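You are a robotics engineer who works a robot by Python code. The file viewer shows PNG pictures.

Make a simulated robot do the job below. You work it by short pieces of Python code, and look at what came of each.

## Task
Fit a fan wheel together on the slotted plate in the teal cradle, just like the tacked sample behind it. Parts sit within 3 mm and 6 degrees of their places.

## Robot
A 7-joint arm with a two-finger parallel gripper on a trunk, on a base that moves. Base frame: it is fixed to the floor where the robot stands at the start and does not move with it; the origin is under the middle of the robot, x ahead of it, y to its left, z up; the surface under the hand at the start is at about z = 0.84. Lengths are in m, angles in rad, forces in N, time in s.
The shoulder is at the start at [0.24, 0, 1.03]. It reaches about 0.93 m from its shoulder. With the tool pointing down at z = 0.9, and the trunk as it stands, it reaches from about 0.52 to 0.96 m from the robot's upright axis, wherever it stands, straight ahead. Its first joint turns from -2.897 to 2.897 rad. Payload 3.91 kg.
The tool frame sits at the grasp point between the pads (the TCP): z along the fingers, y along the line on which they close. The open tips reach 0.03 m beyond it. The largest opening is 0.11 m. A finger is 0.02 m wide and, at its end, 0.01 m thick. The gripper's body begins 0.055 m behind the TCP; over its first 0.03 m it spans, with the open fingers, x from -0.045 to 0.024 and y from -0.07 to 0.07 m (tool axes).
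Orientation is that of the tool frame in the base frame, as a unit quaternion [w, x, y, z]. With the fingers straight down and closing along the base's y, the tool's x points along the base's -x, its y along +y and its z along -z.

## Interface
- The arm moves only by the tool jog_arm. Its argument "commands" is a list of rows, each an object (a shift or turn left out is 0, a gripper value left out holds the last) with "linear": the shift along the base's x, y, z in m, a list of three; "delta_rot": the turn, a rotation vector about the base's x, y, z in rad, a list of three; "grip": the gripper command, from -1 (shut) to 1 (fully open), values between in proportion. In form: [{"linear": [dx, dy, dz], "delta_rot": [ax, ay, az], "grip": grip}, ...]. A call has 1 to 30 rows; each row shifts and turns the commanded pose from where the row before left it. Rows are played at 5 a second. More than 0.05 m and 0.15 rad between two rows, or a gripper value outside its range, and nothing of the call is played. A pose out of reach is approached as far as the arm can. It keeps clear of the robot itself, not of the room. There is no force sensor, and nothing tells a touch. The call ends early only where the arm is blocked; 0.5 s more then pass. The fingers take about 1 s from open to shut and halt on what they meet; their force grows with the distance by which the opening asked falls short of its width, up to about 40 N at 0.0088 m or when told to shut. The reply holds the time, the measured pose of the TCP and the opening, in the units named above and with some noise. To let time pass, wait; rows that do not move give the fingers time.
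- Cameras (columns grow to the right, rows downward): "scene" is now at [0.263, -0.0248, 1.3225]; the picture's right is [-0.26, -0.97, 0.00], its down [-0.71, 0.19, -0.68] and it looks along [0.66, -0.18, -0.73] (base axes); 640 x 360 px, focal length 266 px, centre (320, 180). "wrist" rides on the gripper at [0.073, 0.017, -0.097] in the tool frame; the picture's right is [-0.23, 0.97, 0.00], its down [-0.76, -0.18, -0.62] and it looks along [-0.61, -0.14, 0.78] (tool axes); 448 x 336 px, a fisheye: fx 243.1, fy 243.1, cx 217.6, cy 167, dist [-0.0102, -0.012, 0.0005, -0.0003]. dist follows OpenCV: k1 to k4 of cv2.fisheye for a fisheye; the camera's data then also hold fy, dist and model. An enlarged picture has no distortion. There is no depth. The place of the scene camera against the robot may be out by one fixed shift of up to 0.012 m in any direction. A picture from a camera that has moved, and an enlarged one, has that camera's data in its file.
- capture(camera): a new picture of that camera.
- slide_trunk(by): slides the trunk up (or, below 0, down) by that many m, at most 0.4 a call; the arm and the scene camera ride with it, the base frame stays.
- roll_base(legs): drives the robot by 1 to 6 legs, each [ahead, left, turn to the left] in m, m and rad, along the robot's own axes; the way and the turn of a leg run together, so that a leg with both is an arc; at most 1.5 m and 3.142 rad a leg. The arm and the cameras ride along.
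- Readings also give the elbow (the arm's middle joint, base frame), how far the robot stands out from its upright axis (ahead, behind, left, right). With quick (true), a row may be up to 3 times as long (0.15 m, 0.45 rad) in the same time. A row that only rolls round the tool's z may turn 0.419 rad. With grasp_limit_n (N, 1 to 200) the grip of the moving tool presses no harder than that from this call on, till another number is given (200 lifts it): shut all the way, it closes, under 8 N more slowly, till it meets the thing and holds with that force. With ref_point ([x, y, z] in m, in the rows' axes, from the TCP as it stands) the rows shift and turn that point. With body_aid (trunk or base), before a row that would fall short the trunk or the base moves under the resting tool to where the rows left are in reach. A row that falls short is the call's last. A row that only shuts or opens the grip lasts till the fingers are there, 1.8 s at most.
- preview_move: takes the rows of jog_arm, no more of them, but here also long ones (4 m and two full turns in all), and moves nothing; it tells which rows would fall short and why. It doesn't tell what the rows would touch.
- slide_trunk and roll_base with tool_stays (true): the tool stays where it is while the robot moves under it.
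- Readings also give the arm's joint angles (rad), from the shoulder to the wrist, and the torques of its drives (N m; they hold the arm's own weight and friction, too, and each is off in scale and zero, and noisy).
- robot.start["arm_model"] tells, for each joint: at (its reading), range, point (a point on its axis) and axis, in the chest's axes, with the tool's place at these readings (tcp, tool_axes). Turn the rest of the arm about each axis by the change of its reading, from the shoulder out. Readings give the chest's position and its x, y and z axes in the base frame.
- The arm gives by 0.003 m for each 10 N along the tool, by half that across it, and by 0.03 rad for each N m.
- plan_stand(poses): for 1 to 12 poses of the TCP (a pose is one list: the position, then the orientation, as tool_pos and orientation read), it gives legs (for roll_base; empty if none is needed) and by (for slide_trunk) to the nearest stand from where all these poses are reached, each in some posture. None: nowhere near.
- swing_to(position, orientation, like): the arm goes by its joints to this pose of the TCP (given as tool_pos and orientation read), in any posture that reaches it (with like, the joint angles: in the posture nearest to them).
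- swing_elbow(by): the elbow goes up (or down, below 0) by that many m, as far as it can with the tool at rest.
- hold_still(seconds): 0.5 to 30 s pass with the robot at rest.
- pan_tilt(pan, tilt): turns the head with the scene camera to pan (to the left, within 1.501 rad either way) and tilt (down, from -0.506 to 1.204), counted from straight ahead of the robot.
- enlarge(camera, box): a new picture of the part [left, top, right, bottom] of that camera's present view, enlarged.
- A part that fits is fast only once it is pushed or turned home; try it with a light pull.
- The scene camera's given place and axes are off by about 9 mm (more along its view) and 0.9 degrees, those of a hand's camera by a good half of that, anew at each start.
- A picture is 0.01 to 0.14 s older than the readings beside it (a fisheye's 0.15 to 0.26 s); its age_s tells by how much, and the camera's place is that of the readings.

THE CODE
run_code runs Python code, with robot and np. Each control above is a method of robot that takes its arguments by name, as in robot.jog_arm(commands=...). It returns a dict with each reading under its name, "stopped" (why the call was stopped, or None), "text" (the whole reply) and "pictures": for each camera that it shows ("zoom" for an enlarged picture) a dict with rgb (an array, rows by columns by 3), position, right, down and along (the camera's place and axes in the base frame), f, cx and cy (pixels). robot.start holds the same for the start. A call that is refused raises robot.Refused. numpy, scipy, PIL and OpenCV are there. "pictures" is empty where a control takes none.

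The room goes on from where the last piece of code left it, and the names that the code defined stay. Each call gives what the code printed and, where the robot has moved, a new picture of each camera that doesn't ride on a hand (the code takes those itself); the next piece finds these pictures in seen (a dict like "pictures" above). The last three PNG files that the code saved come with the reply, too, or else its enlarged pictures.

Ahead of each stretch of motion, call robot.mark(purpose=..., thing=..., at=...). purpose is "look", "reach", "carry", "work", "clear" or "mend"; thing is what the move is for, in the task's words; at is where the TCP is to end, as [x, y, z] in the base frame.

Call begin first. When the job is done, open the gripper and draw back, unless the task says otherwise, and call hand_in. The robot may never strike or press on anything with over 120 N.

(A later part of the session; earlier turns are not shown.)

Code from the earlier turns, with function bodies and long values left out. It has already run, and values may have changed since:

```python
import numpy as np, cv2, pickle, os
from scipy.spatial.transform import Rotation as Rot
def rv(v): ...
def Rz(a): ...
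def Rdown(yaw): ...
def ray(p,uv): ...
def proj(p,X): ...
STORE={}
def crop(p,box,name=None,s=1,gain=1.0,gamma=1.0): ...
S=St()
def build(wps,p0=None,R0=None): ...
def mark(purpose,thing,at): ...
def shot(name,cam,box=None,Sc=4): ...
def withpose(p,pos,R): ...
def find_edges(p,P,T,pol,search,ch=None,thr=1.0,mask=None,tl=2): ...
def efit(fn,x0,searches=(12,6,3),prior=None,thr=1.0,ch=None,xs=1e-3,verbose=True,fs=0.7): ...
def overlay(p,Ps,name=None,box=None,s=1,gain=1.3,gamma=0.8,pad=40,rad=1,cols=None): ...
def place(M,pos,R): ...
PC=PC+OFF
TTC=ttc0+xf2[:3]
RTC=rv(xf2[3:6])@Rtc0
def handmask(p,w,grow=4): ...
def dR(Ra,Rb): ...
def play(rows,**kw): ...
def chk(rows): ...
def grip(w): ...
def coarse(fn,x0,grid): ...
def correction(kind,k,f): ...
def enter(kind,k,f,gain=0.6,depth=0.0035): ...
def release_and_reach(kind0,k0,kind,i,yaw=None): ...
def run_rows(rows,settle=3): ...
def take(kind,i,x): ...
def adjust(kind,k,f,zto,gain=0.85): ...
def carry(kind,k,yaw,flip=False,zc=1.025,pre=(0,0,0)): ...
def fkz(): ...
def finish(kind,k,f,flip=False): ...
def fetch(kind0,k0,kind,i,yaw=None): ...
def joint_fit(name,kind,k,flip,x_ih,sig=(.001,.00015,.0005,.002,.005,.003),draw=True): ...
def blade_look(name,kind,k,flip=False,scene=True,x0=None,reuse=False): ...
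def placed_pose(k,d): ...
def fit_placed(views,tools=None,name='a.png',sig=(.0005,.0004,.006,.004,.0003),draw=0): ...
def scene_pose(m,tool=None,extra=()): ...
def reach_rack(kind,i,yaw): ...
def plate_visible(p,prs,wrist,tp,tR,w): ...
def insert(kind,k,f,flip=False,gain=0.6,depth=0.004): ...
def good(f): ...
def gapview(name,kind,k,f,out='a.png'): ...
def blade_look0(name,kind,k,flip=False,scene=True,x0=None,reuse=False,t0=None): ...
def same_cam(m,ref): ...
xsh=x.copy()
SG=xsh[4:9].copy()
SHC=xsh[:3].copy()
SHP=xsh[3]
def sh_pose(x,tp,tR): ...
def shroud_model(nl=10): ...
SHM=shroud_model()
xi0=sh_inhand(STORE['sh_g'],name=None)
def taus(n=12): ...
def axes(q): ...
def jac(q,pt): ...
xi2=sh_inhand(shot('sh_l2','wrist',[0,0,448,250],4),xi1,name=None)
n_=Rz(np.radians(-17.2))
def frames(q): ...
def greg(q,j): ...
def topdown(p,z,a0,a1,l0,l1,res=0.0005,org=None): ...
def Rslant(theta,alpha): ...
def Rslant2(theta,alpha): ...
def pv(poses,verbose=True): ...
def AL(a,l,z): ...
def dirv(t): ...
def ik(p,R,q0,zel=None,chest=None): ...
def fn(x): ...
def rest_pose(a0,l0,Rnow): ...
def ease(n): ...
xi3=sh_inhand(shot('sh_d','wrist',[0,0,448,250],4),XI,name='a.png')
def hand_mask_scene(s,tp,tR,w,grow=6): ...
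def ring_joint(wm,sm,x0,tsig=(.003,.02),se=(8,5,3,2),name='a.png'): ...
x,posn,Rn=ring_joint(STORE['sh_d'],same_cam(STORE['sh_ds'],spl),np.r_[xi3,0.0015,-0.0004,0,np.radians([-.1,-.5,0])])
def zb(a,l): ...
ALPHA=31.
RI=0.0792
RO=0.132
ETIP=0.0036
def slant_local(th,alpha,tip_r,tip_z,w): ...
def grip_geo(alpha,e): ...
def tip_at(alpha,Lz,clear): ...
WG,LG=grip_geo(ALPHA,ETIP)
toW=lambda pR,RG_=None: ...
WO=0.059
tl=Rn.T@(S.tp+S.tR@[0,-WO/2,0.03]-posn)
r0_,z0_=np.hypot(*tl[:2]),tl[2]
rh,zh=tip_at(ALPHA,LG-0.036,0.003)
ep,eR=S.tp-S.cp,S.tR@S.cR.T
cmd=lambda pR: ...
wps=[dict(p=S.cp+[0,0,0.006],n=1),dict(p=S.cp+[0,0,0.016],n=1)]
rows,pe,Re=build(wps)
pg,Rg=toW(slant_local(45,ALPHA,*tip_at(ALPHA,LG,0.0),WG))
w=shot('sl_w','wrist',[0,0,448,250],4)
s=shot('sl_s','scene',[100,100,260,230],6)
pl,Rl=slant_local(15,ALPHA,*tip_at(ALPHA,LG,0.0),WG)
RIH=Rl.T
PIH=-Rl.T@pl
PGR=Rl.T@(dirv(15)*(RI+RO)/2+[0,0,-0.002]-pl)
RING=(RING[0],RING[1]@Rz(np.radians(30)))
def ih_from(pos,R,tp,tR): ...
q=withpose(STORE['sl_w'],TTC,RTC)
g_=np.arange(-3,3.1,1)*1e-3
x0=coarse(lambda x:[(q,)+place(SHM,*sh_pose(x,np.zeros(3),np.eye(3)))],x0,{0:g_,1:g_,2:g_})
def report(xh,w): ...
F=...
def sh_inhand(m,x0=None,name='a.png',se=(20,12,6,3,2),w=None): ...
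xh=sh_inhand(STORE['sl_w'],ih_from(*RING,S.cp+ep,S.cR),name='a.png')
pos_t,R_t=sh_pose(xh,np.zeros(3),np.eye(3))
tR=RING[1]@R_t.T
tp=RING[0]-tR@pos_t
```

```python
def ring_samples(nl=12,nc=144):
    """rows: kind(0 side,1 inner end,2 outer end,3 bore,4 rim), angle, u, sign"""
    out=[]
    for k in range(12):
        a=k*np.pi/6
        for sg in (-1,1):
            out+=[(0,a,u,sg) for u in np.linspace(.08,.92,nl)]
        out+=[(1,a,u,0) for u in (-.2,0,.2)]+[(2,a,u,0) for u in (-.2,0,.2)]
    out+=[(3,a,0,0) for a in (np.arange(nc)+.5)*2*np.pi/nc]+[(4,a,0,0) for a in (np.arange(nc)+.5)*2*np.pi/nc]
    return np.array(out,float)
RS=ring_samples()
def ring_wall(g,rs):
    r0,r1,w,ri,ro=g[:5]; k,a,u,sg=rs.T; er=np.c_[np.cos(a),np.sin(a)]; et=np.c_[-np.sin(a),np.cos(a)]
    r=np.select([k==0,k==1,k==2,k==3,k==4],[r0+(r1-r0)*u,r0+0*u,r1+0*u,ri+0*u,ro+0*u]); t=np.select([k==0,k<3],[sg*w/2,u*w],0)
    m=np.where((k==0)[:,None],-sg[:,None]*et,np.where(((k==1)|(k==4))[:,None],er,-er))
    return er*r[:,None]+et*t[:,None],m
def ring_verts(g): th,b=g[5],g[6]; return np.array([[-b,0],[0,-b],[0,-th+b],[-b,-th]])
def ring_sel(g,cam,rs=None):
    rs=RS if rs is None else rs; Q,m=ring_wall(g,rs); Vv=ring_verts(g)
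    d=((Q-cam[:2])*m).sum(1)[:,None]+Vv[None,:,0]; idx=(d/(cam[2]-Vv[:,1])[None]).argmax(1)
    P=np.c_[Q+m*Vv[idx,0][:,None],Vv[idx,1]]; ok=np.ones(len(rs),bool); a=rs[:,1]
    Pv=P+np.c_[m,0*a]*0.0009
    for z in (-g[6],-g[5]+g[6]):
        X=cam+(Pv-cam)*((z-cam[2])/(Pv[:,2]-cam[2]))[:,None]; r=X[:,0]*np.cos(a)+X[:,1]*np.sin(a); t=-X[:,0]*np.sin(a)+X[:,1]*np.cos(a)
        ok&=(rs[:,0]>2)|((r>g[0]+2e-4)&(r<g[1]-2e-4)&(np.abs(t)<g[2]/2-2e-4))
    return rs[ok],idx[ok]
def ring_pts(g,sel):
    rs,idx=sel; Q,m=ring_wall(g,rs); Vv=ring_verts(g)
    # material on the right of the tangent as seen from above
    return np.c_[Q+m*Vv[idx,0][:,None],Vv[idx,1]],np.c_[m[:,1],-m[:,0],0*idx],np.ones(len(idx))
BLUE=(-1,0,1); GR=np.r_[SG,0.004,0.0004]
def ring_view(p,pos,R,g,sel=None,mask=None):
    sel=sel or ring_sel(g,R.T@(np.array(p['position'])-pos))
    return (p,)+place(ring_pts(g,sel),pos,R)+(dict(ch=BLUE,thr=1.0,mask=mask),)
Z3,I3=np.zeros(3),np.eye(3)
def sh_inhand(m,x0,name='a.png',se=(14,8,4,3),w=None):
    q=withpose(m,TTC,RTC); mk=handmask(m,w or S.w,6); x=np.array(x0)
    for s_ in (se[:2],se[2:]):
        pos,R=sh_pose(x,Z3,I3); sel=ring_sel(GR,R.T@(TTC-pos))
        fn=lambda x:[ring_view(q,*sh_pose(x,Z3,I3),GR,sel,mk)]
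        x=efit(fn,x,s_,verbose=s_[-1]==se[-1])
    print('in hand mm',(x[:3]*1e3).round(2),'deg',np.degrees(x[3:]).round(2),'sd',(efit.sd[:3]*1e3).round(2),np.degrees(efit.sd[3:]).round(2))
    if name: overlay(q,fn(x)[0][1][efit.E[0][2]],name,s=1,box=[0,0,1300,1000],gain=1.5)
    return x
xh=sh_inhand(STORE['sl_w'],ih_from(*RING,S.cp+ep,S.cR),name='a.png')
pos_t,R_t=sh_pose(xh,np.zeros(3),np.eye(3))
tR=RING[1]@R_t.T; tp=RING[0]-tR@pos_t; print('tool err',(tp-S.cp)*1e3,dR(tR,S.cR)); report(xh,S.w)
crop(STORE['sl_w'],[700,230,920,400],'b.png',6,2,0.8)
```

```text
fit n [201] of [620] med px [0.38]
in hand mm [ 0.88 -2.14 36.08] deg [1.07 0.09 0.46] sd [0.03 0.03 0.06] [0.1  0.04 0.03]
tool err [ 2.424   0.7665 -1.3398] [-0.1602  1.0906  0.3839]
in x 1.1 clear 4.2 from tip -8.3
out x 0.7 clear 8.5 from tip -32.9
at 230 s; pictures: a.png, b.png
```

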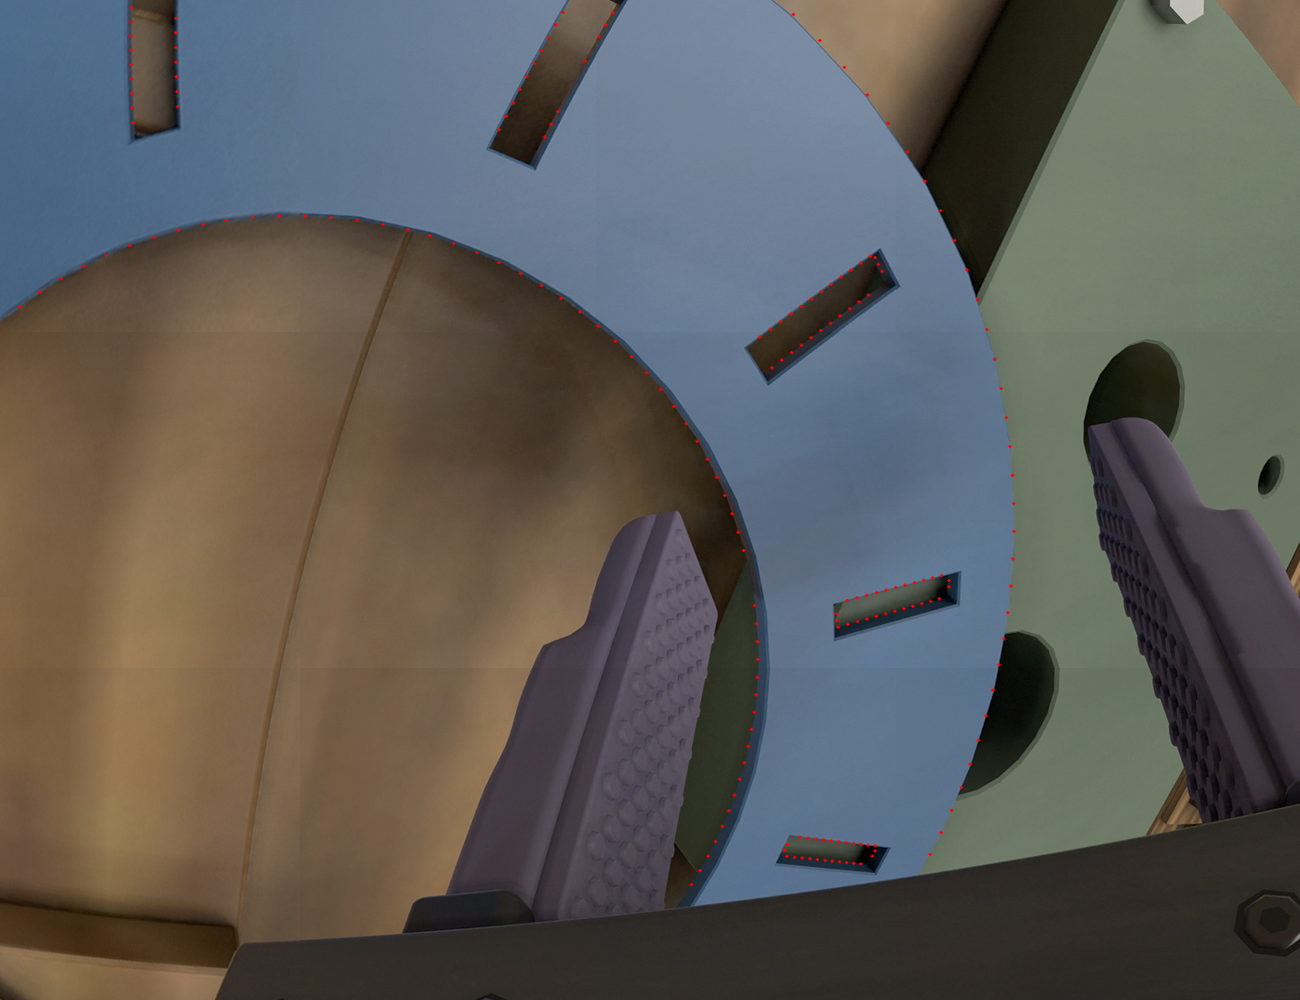

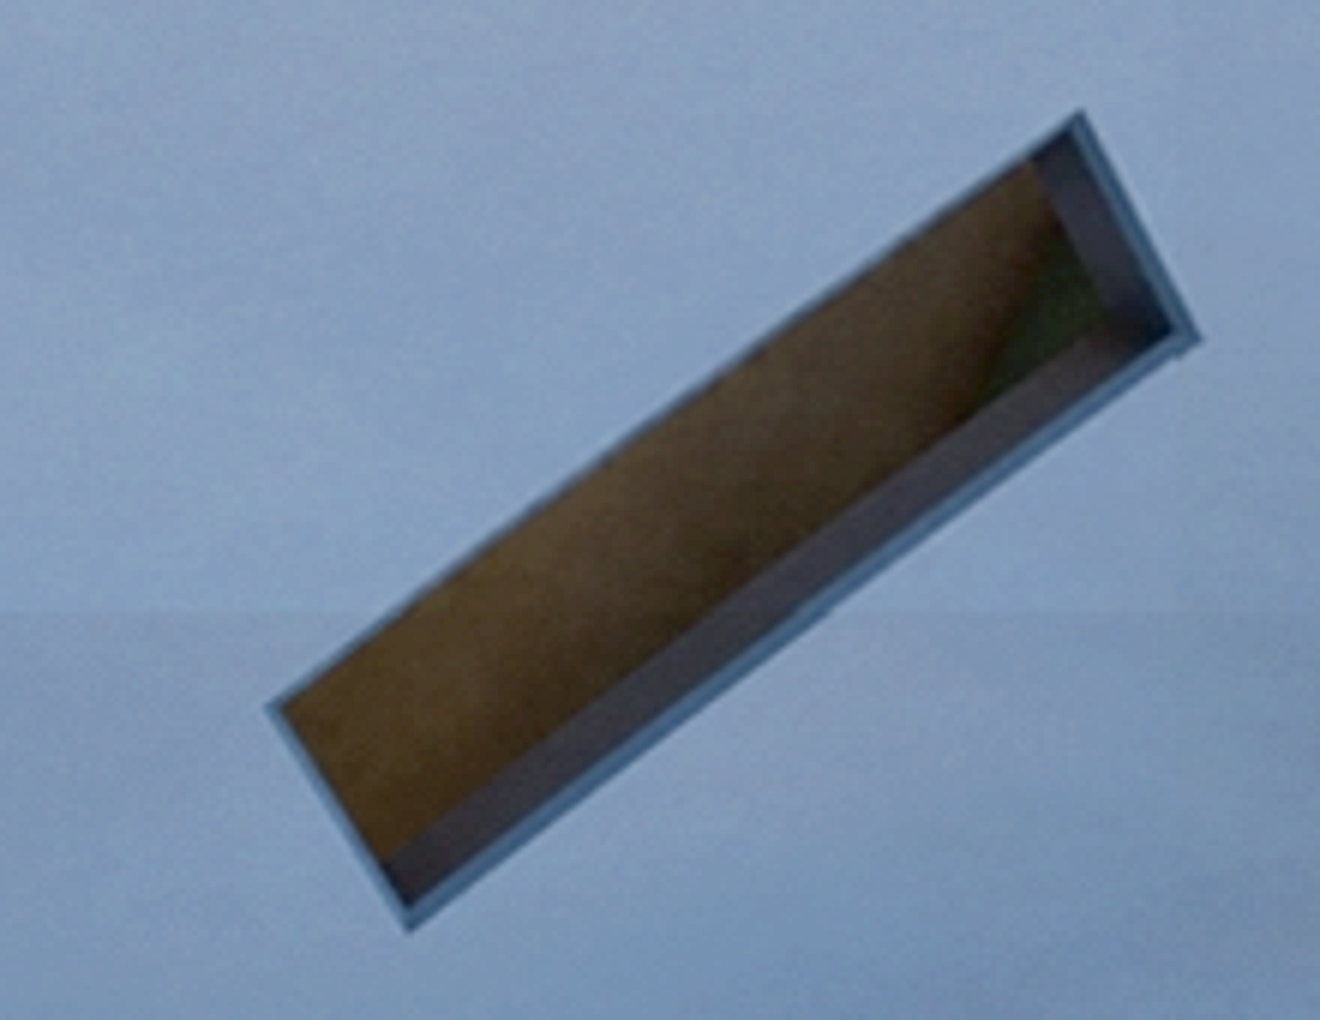

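```python
def ring_sel(g,cam,rs=None):
    rs=RS if rs is None else rs; Q,m=ring_wall(g,rs); Vv=ring_verts(g)[:2]
    d=((Q-cam[:2])*m).sum(1)[:,None]+Vv[None,:,0]; idx=(d/(cam[2]-Vv[:,1])[None]).argmax(1)
    return rs,idx
def ring_view(p,pos,R,g,sel=None,mask=None,thr=0.4):
    sel=sel or ring_sel(g,R.T@(np.array(p['position'])-pos)); P,T,pol=place(ring_pts(g,sel),pos,R)
    return (p,P,T,0*pol,dict(thr=thr,mask=mask))
def sh_inhand(m,x0,name='a.png',se=(6,4,3,2),w=None,grid=None):
    q=withpose(m,TTC,RTC); mk=handmask(m,w or S.w,6); x=np.array(x0)
    pos,R=sh_pose(x,Z3,I3); sel=ring_sel(GR,R.T@(TTC-pos)); uv=proj(q,place(ring_pts(GR,sel),pos,R)[0]); H,W=mk.shape
    k=(uv[:,0]>0)&(uv[:,1]>0)&(uv[:,0]<W)&(uv[:,1]<H); sel=(sel[0][k],sel[1][k])
    fn=lambda x:[ring_view(q,*sh_pose(x,Z3,I3),GR,sel,mk)]
    for g in (grid or []): x=coarse(fn,x,g)
    x=efit(fn,x,se)
    print('in hand mm',(x[:3]*1e3).round(2),'deg',np.degrees(x[3:]).round(2),'sd',(efit.sd[:3]*1e3).round(2),np.degrees(efit.sd[3:]).round(2))
    if name: overlay(q,fn(x)[0][1][efit.E[0][2]],name,s=1,box=[0,0,1300,1000],gain=1.5)
    return x
g1=np.arange(-1.5,1.6,.5)*1e-3; a1=np.radians(np.arange(-1.5,1.6,.5))
xh=sh_inhand(STORE['sl_w'],np.r_[0.0009,-0.002,0.036,0,0,0.005],grid=[{0:g1[1:-1],1:g1[1:-1],2:g1,3:a1,4:a1}])
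pos_t,R_t=sh_pose(xh,np.zeros(3),np.eye(3))
tR=RING[1]@R_t.T; tp=RING[0]-tR@pos_t; print('tool err',(tp-S.cp)*1e3,dR(tR,S.cR)); report(xh,S.w)
```

```text
fit n [197] of [242] med px [0.4]
in hand mm [ 1.   -1.87 36.26] deg [2.08 0.11 0.52] sd [0.03 0.04 0.06] [0.1  0.04 0.03]
tool err [ 3.3279  1.3633 -1.8322] [-0.5634  2.02    0.4769]
in x 1.2 clear 4.7 from tip -8.0
out x 0.8 clear 8.4 from tip -33.5
at 230 s; pictures: a.png
```

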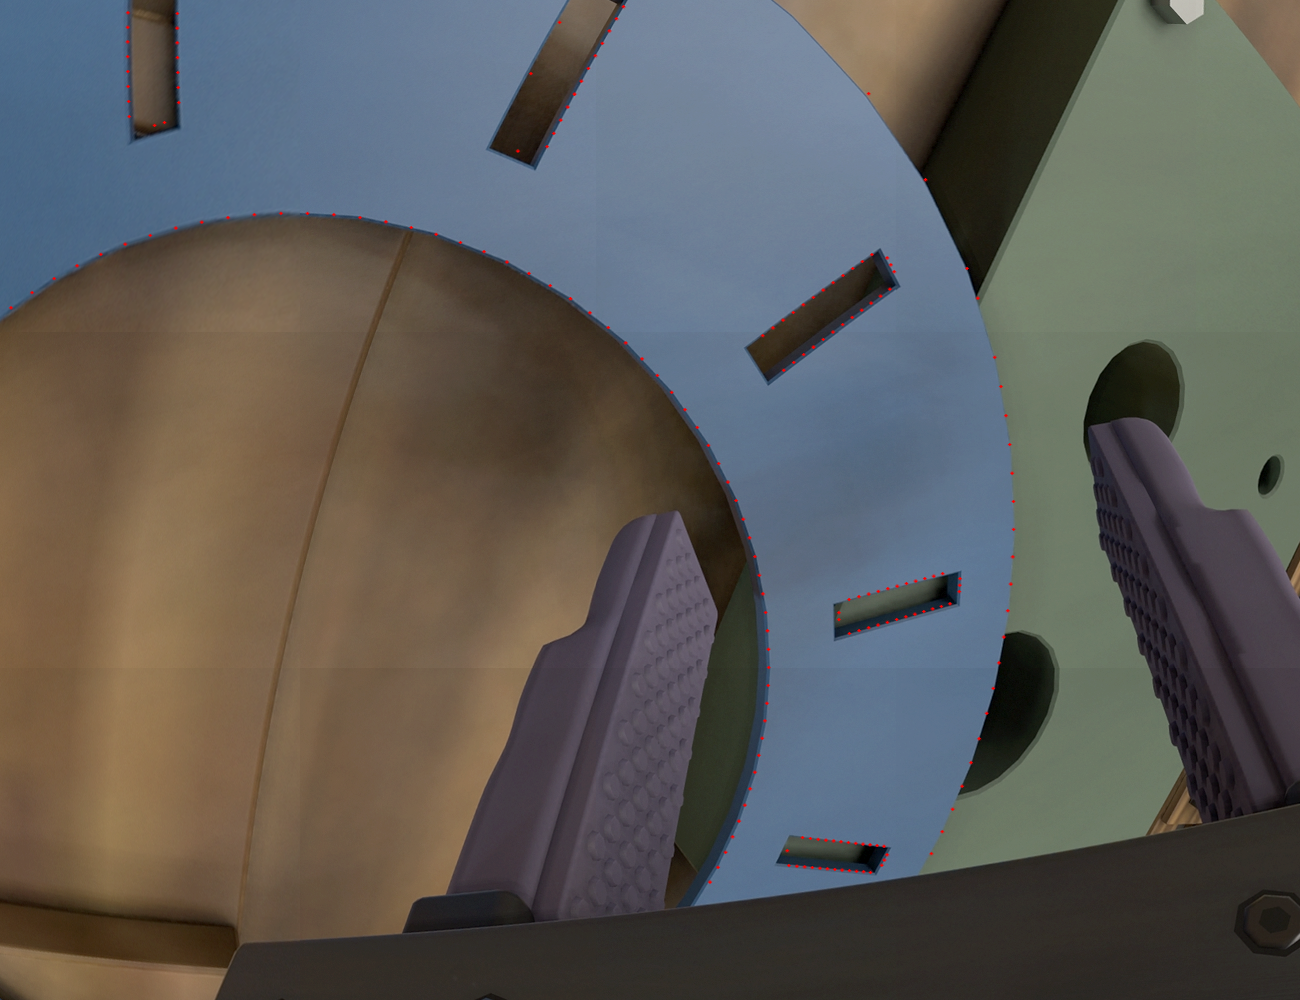

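```python
w2=shot('sl_w2','wrist',[0,0,448,250],4)
print(np.abs(w2['rgb'].astype(float)-STORE['sl_w']['rgb']).mean())
RIH0=Rdown(0).T@Rz(np.radians(75)); PIH0=np.array([0,-0.1057,0.0193]); PGR0=np.array([0,0,0.0193])
def old_pose(x): Rr=rv(x[3:6]); return PGR0+x[:3]+Rr@(PIH0-PGR0),Rr@RIH0
tpw,tRw=STORE['sh_w']['cp']+xsh[9:12],rv(xsh[12:15])@STORE['sh_w']['cR']
P0=[(tRw.T@(SHC-tpw),tRw.T@Rz(SHP+np.radians(150))),old_pose(xi0),old_pose(xi2),old_pose(xi3),sh_pose(xh*[1,1,1,0,1,1],Z3,I3)]
nms=['sh_w','sh_g','sh_l2','sh_d','sl_w2']; qs=[withpose(STORE[n],TTC,RTC) for n in nms]; mks=[handmask(STORE[n],STORE[n]['rd']['width'],6) for n in nms]
def poses(x): return [(P0[i][0]+x[6+6*i:9+6*i],rv(x[9+6*i:12+6*i])@P0[i][1]) for i in range(5)]
sels=[ring_sel(GR,R.T@(TTC-p)) for p,R in P0]
def fn(x):
    g=np.r_[x[:5],0.004,x[5]]
    return [ring_view(q,p,R,g,s,m) for q,(p,R),s,m in zip(qs,poses(x),sels,mks)]
xg=np.r_[GR[:5],0.0004,np.zeros(30)]
xg=efit(fn,xg,(12,8,5,3,2),prior=lambda x:np.r_[(x[4]-0.132)/2e-5,(x[5]-0.0004)/1e-4])
print(xg[:6]*1e3); print(xg[6:].reshape(5,6)*[1e3,1e3,1e3,57.3,57.3,57.3])
M=fn(xg); overlay(qs[4],M[4][1],'a.png',s=1,box=[0,0,1300,1000],gain=1.5); overlay(qs[3],M[3][1],'b.png',s=1,box=[0,0,1300,1000],gain=1.5)
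```

```text
7.7087178199404764
fit n [445, 243, 368, 382, 211] of [648, 648, 648, 648, 648] med px [0.23, 0.26, 0.25, 0.26, 0.31]
[ 93.2535 119.6373   6.6646  80.246  132.       0.6077]
[[ 0.0153  0.0841 -0.5525 -0.0738  0.033  -0.0173]
 [-0.1657 -0.1952 -0.2645 -0.0979  0.0105 -0.0361]
 [-0.1245 -0.1645 -0.354  -0.0757  0.0224 -0.0231]
 [-0.15   -0.2043 -0.3029 -0.0681  0.0334 -0.0288]
 [-0.5472  0.4292 -1.2931  0.8092 -0.1507 -0.2586]]
at 230 s; pictures: a.png, b.png
```

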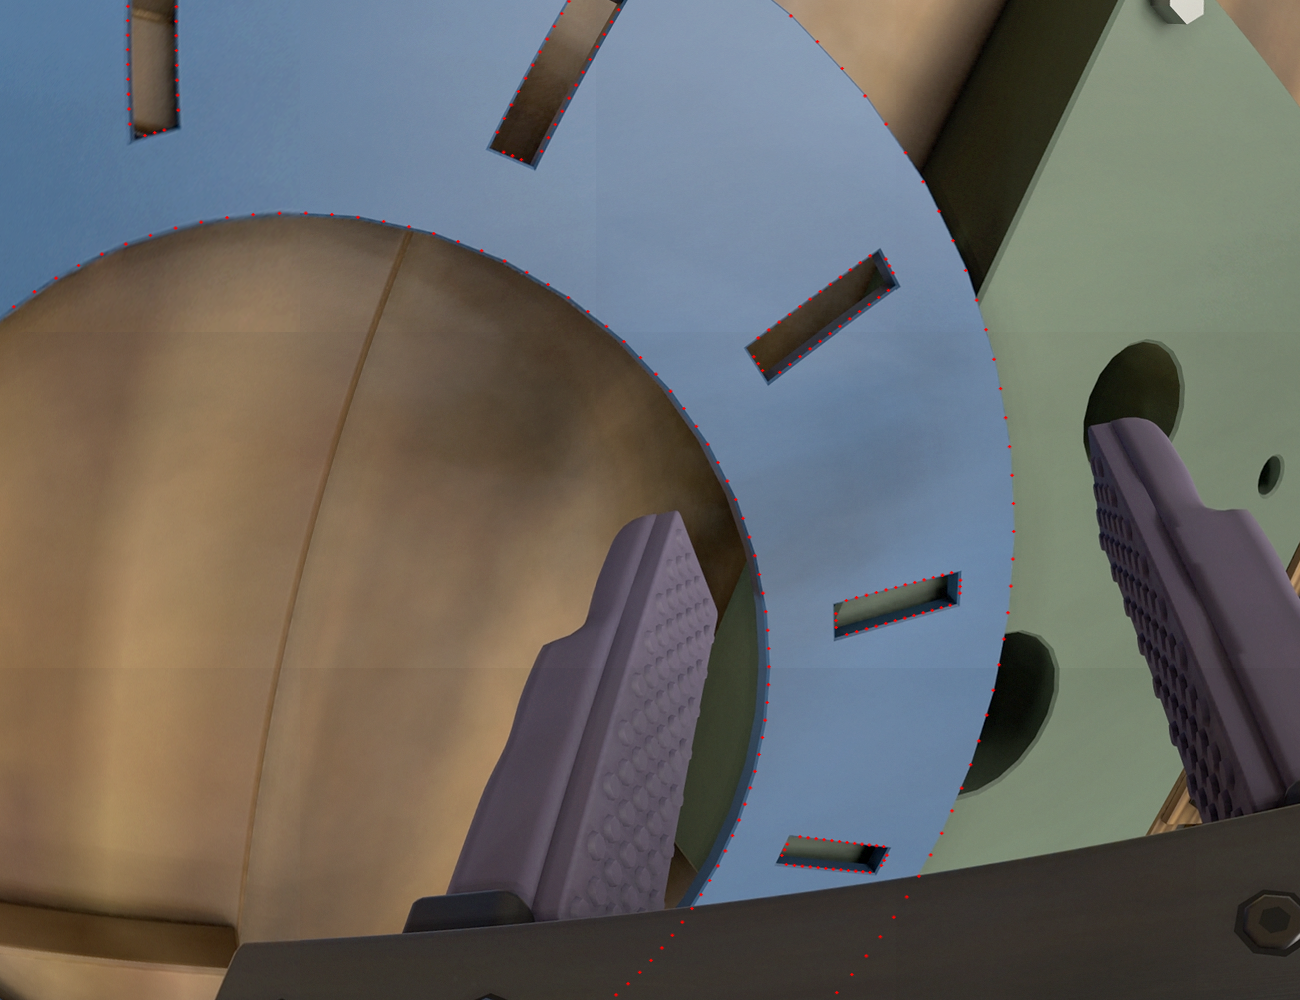

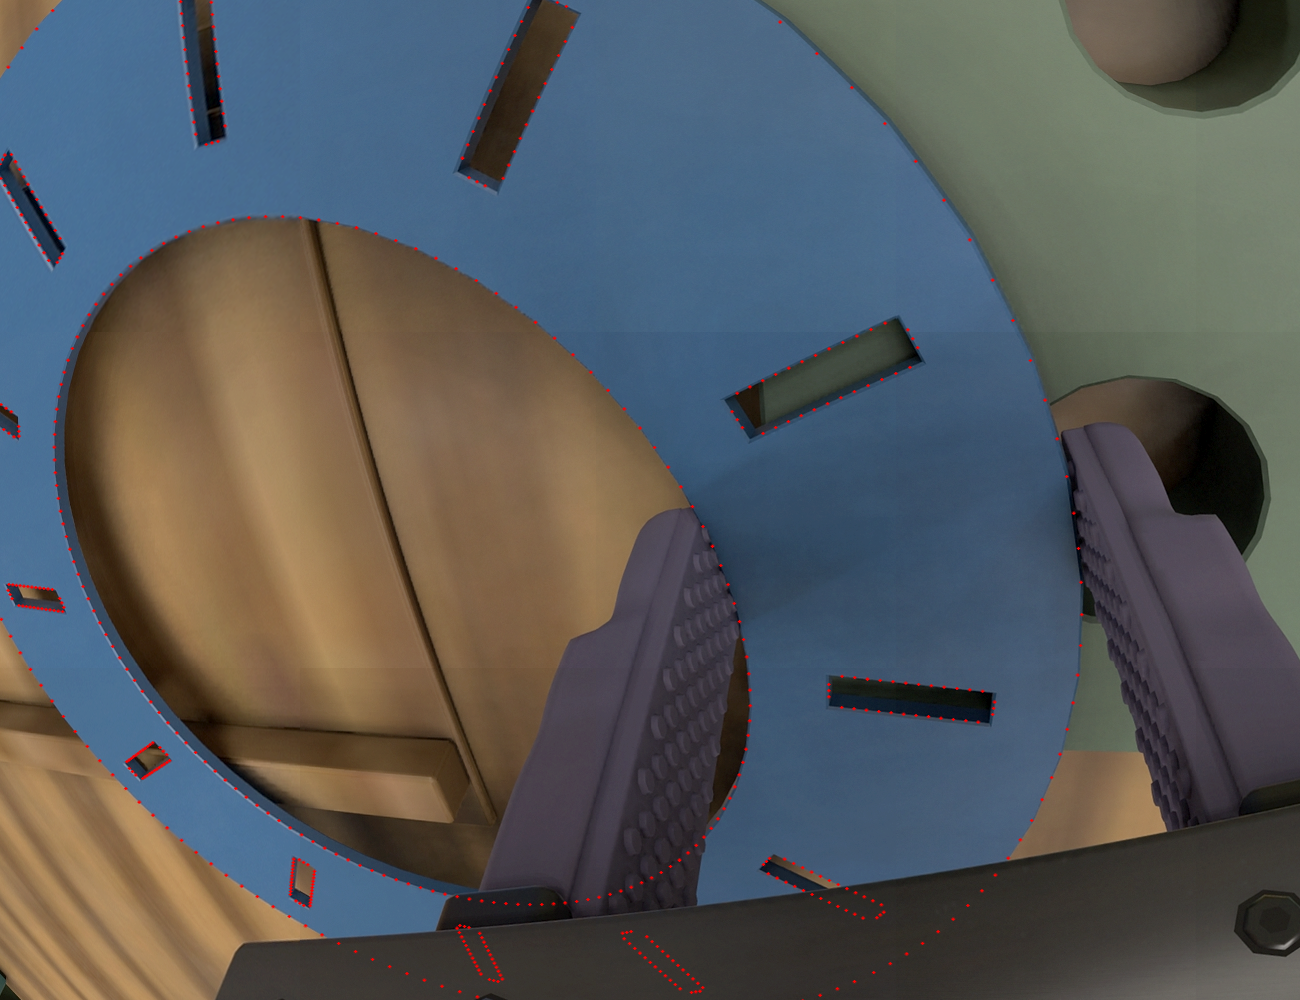

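```python
GR=np.r_[xg[:5]*0.9988,0.004,0.0005]; RI=0.0795
xh=sh_inhand(STORE['sl_w2'],ih_from(*poses(xg)[4],Z3,I3),name=None); report(xh,S.w)
pos_t,R_t=sh_pose(xh,Z3,I3); tR=RING[1]@R_t.T; tp=RING[0]-tR@pos_t; ep=tp-S.cp; eR=tR@S.cR.T; print('tool err',ep*1e3,dR(tR,S.cR))
WG,LG=grip_geo(ALPHA+0.3,ETIP); W1=WG+0.005
pg,Rg=toW(slant_local(15,ALPHA+0.3,*tip_at(ALPHA+0.3,LG,0.001),W1))
for nm,pt in (('pad corner',[0,-W1/2,0.03]),('back corner',[0.01,-W1/2-.01,0.03]),('back corner',[-0.01,-W1/2-.01,0.03]),('pad corner',[-0.01,-W1/2,0.03]),('outer tip',[-0.01,W1/2,0.03]),('outer tip',[0.01,W1/2,0.03])):
    X=pg+Rg@pt; print(nm,((X-SHC)@n_)[:2].round(4),round(X[2],4))
c1=pg-ep; R1=eR.T@Rg; c0=S.cp.copy(); R0=S.cR.copy(); rr=Rot.from_matrix(R1@R0.T).as_rotvec()
wps=[dict(p=c0+(c1-c0)*s_,R=rv(rr*min(1,1.5*s_))@R0,n=1) for s_ in ease(5)]
for k in (2,3,4): wps[k]['w']=W1-0.0005
rows=build(wps)[0]; assert chk(rows)
mark('mend','blue cover ring',pg)
run_rows(rows)
xh2=sh_inhand(shot('sl_w3','wrist',[0,0,448,250],4),np.array([0,-0.0015,0,0,0,0]),grid=[{0:g1,1:g1,2:g1*1.5,3:a1[1:-1]}]); report(xh2,S.w)
```

```text
fit n [211] of [242] med px [0.31]
in hand mm [ 0.8  -2.17 36.2 ] deg [ 0.81 -0.04  0.26] sd [0.03 0.03 0.05] [0.09 0.04 0.03]
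in x 0.9 clear 4.3 from tip -8.7
out x 0.7 clear 8.4 from tip -32.9
tool err [ 2.2783  0.7257 -1.0967] [-0.2473  0.7608  0.2824]
pad corner [-0.1731 -0.0469] 0.8455
back corner [-0.1604 -0.0483] 0.8394
back corner [-0.1741 -0.0338] 0.8404
pad corner [-0.1799 -0.0396] 0.846
outer tip [-0.2101 -0.0701] 0.8753
outer tip [-0.1965 -0.0847] 0.8742
5 rows: every row is in reach
t 231.6 stop None pos [0.7781 0.1843 0.8858] err_mm [ 0.5 -1.9 -0.2] yaw 116.9 rot_err_deg [ 0.13 -0.12  0.25] w 0.0514
   q [-0.688  1.883  2.201  0.873  0.696  1.881  1.091] tau [ 0.17 21.86 -4.95 -4.93 -0.43  0.59 -0.03] elbow [0.5284, 0.2017, 1.1196] chest [0.1398, 0.0003, 1.0291] base [-0.0024, 0.0004, 0.002]
fit n [137] of [176] med px [0.19]
in hand mm [-0.44 -2.38 -0.98] deg [-0.74  0.34  0.41] sd [0.03 0.03 0.05] [0.16 0.06 0.04]
in x -0.3 clear -0.2 from tip 27.9
out x -0.5 clear 4.3 from tip 4.9
at 232 s; pictures: scene, a.png
```

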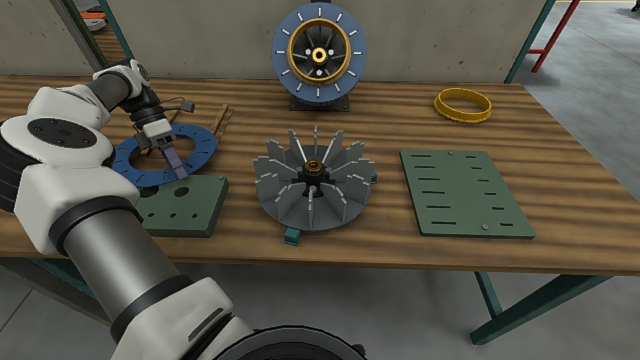

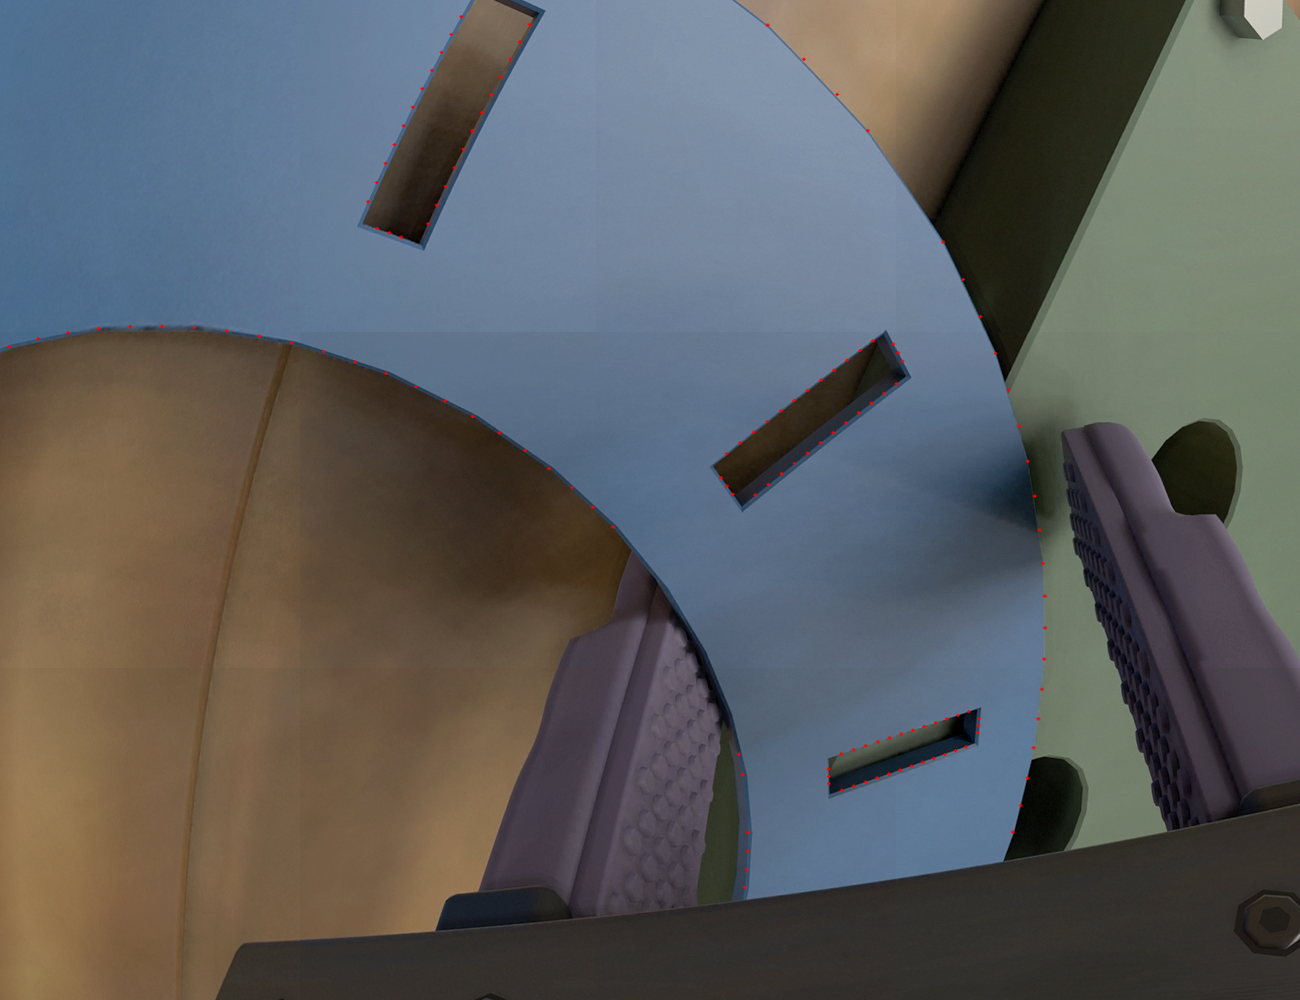

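```python
play(grip(0.0)); tauA=np.array(S.r['joint torques']); assert S.w>0.04
xh3=sh_inhand(shot('sl_w4','wrist',[0,0,448,250],4),np.array([0,0,-0.001,-0.01,0,0]),name=None,grid=[{0:g1[1:-1],1:g1[1:-1],2:g1,3:a1}]); report(xh3,S.w)
nn=RING[1][:,2]; lev=np.cross(nn,[0,0,1]); print(np.degrees(lev))
c0=S.cp.copy(); R0=S.cR.copy()
rows=build([dict(p=c0+[0,0,0.025*s_],R=rv(lev*s_)@R0,n=1) for s_ in ease(6)])[0]; assert chk(rows)
mark('carry','blue cover ring',PC+dirv(207.8)*0.098+[0,0,0.083])
run_rows(rows); print(np.array(S.r['joint torques'])-tauA)
xh4=sh_inhand(shot('sl_w5','wrist',[0,0,448,250],4),xh3,grid=[{0:g1[1:-1],1:g1[1:-1],2:g1*2,3:a1*3}]); report(xh4,S.w)
s=shot('sl_s5','scene',[90,90,260,230],6); crop(s,[0,0,1020,840],'b.png',1.4,1.4,0.8)
```

```text
t 232.9 stop None pos [0.7775 0.1855 0.8865] err_mm [-0.1 -0.7  0.5] yaw 116.45 rot_err_deg [-0.29  0.72 -0.18] w 0.0456
   q [-0.681  1.874  2.203  0.855  0.696  1.901  1.105] tau [ 0.16 24.02 -5.35 -4.78 -0.4   0.63 -0.09] elbow [0.528, 0.197, 1.1182] chest [0.1401, 0.0004, 1.029] base [-0.0024, 0.0004, 0.002]
fit n [125] of [176] med px [0.27]
in hand mm [-0.45  0.03 -0.17] deg [ 0.78  0.13 -0.36] sd [0.03 0.03 0.05] [0.2  0.05 0.04]
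in x -0.6 clear -0.4 from tip 27.7
out x -0.3 clear -0.7 from tip 3.5
[-1.3945 -4.0108  0.    ]
6 rows: every row is in reach
t 235.5 stop None pos [0.7776 0.1859 0.9115] err_mm [-0.  -0.3  0.5] yaw 115.85 rot_err_deg [-0.16  0.12  0.08] w 0.0456
   q [-0.737  1.936  2.154  0.929  0.677  1.848  1.094] tau [ 0.3  27.74 -7.68 -7.   -0.43  0.5  -0.02] elbow [0.5108, 0.2096, 1.1377] chest [0.1416, -0.0006, 1.029] base [-0.0024, 0.0004, 0.002]
[ 0.14  3.72 -2.33 -2.22 -0.03 -0.13  0.07]
fit n [130] of [176] med px [0.29]
in hand mm [-0.41  0.08 -0.2 ] deg [ 0.78  0.08 -0.43] sd [0.03 0.03 0.05] [0.19 0.05 0.04]
in x -0.6 clear -0.4 from tip 27.7
out x -0.2 clear -0.8 from tip 3.5
at 236 s; pictures: scene, a.png, b.png
```

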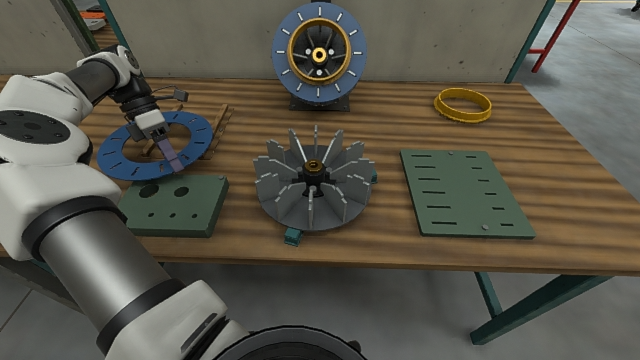

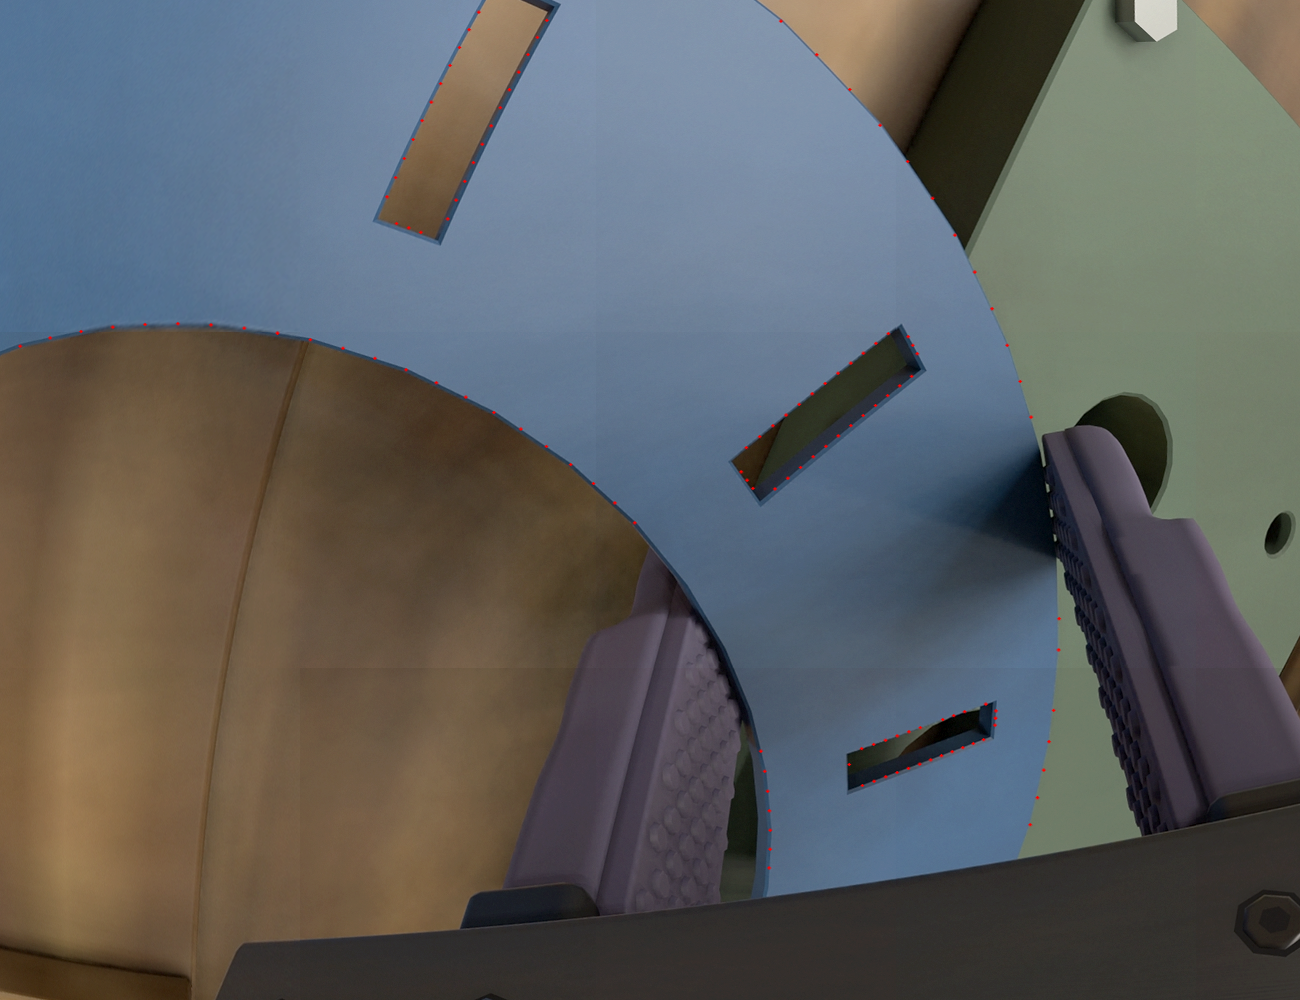

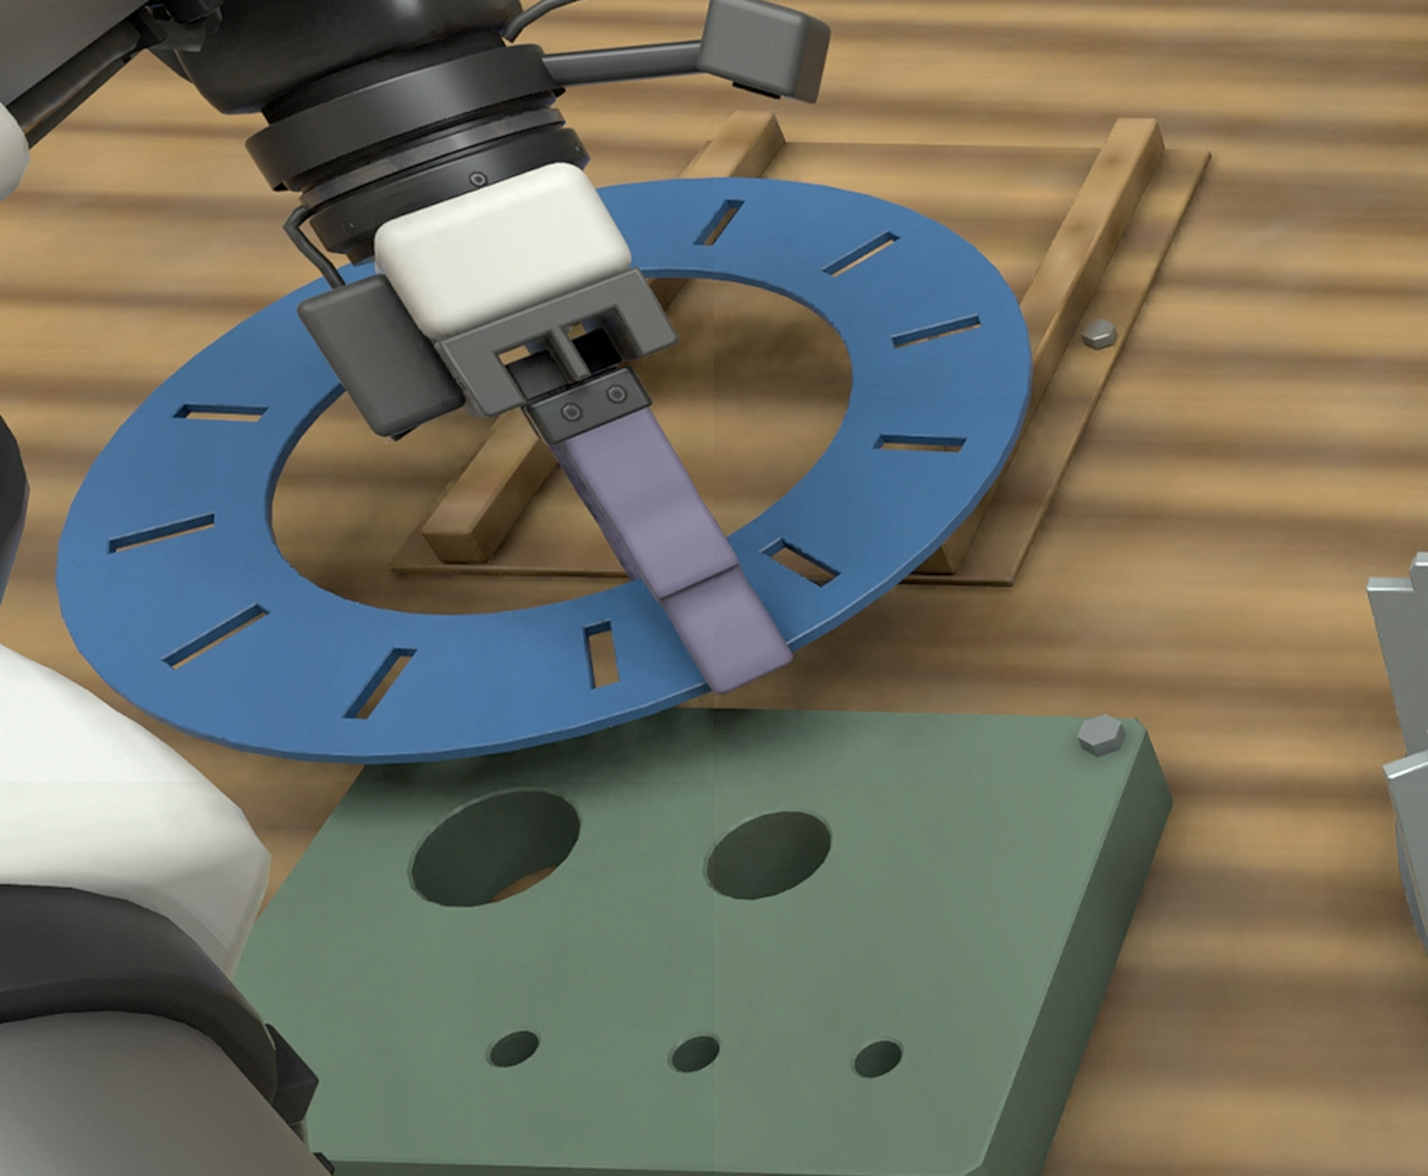

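```python
def polyr(a,n=48,ph=0.0):
    d=(a-ph+np.pi/n*0)%(2*np.pi/n)-np.pi/n; return np.cos(np.pi/n)/np.cos(d)
# check the polygon phase on the rim residuals of one clear picture
q=withpose(STORE['sh_d'],TTC,RTC); p_,R_=poses(xg)[3]; mk=handmask(q,0.0512,6)
for kind,rad in ((3,xg[3]),(4,0.132)):
    a=(np.arange(1440)+.5)*2*np.pi/1440; rs=np.c_[0*a+kind,a,0*a,0*a]; g=np.r_[xg[:5],0.004,xg[5]]
    v=ring_view(q,p_,R_,g,ring_sel(g,R_.T@(TTC-p_),rs),mk); E=find_edges(q,v[1],v[2],v[3],4,None,0.8,mk,tl=1)
    X=np.array([((TTC+ray(q,uv)[0]*(((P-TTC)@R_[:,2])/(ray(q,uv)[0]@R_[:,2])))-p_)@R_ for uv,P in zip(E[0][E[2]],v[1][E[2]])]); r=np.hypot(X[:,0],X[:,1])-np.hypot(*((v[1][E[2]]-p_)@R_)[:,:2].T); aa=np.arctan2(X[:,1],X[:,0]); k=np.abs(r)<0.0005
    print(kind,k.sum(),[(n,round(abs(c)*2e3,3),round(np.degrees(np.angle(c))/n,2)) for n in (24,32,36,40,48,60,64,72) for c in [np.mean((r[k]-r[k].mean())*np.exp(1j*n*aa[k]))]])
```

```text
3 1000 [(24, np.float64(0.018), np.float64(6.5)), (32, np.float64(0.013), np.float64(-1.52)), (36, np.float64(0.012), np.float64(-1.86)), (40, np.float64(0.011), np.float64(-1.39)), (48, np.float64(0.068), np.float64(3.73)), (60, np.float64(0.009), np.float64(0.86)), (64, np.float64(0.011), np.float64(2.07)), (72, np.float64(0.011), np.float64(-0.59))]
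4 390 [(24, np.float64(0.006), np.float64(4.34)), (32, np.float64(0.049), np.float64(0.6)), (36, np.float64(0.04), np.float64(3.8)), (40, np.float64(0.03), np.float64(3.42)), (48, np.float64(0.096), np.float64(3.74)), (60, np.float64(0.04), np.float64(1.99)), (64, np.float64(0.024), np.float64(-1.85)), (72, np.float64(0.029), np.float64(-0.87))]
at 236 s; pictures: none, as the robot has not moved
```

```python
def ring_wall(g,rs):
    r0,r1,w,ri,ro=g[:5]; k,a,u,sg=rs.T; er=np.c_[np.cos(a),np.sin(a)]; et=np.c_[-np.sin(a),np.cos(a)]
    st=2*np.pi/48; af=np.round(a/st)*st; pf=1/np.cos(a-af)/1.00071; ef=np.c_[np.cos(af),np.sin(af)]
    r=np.select([k==0,k==1,k==2,k==3,k==4],[r0+(r1-r0)*u,r0+0*u,r1+0*u,ri*pf,ro*pf]); t=np.select([k==0,k<3],[sg*w/2,u*w],0)
    m=np.where((k==0)[:,None],-sg[:,None]*et,np.where((k==1)[:,None],er,np.where((k==2)[:,None],-er,np.where((k==3)[:,None],-ef,ef))))
    return er*r[:,None]+et*t[:,None],m
RS=ring_samples(); RS[RS[:,0]>2,1]+=np.radians(1.25)
def sel_in(p,pos,R,g,rs=None):
    sel=ring_sel(g,R.T@(np.array(p['position'])-pos),rs); uv=proj(p,place(ring_pts(g,sel),pos,R)[0]); H,W=p['rgb'].shape[:2]
    k=(uv[:,0]>0)&(uv[:,1]>0)&(uv[:,0]<W)&(uv[:,1]<H); return sel[0][k],sel[1][k]
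def ring_joint(wm,sm,x0,tsig=(.003,.02),se=(8,5,3,2),name='a.png'):
    wq=withpose(wm,TTC,RTC); mw=handmask(wq,S.w,6); s=dict(sm); tp,tR=S.cp+x0[6:9],rv(x0[9:])@S.cR
    ms=hand_mask_scene(s,tp,tR,S.w); sw=sel_in(wq,*sh_pose(x0[:6],Z3,I3),GR); ss_=sel_in(s,*sh_pose(x0[:6],tp,tR),GR)
    def fn(x):
        tp,tR=S.cp+x[6:9],rv(x[9:])@S.cR
        return [ring_view(wq,*sh_pose(x[:6],Z3,I3),GR,sw,mw),ring_view(s,*sh_pose(x[:6],tp,tR),GR,ss_,ms)]
    x=efit(fn,x0,se,prior=lambda x:np.r_[x[6:9]/tsig[0],x[9:]/tsig[1]])
    print('in hand',(x[:3]*1e3).round(2),np.degrees(x[3:6]).round(2),'tool err',(x[6:9]*1e3).round(2),np.degrees(x[9:]).round(2))
    S.tp,S.tR=S.cp+x[6:9],rv(x[9:])@S.cR; M=fn(x)
    if name: overlay(s,M[1][1][efit.E[1][2]],name,s=None)
    return (x,)+sh_pose(x[:6],S.tp,S.tR)
spl=scene_pose(shot('pl_e','scene',[245,105,390,240],6))
x,posn,Rn=ring_joint(STORE['sl_w5'],same_cam(STORE['sl_s5'],spl),np.r_[xh4,0.002,0.0007,-0.0005,np.radians([-.2,.5,.2])],se=(14,8,5,3,2))
print(posn,dR(Rn,Rz(np.radians(207.8-15))))
XI=x[:6].copy()
```

```text
fit n [51] of [57] med px [0.08]
fit n [124, 493] of [177, 648] med px [0.2, 0.28]
in hand [-0.38  0.1  -0.21] [ 0.89  0.07 -0.43] tool err [ 2.12  0.41 -0.41] [-0.47  0.53  0.15]
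[0.8674 0.2306 0.9017] [ 0.2081 -0.6896 -1.4192]
at 236 s; pictures: a.png
```

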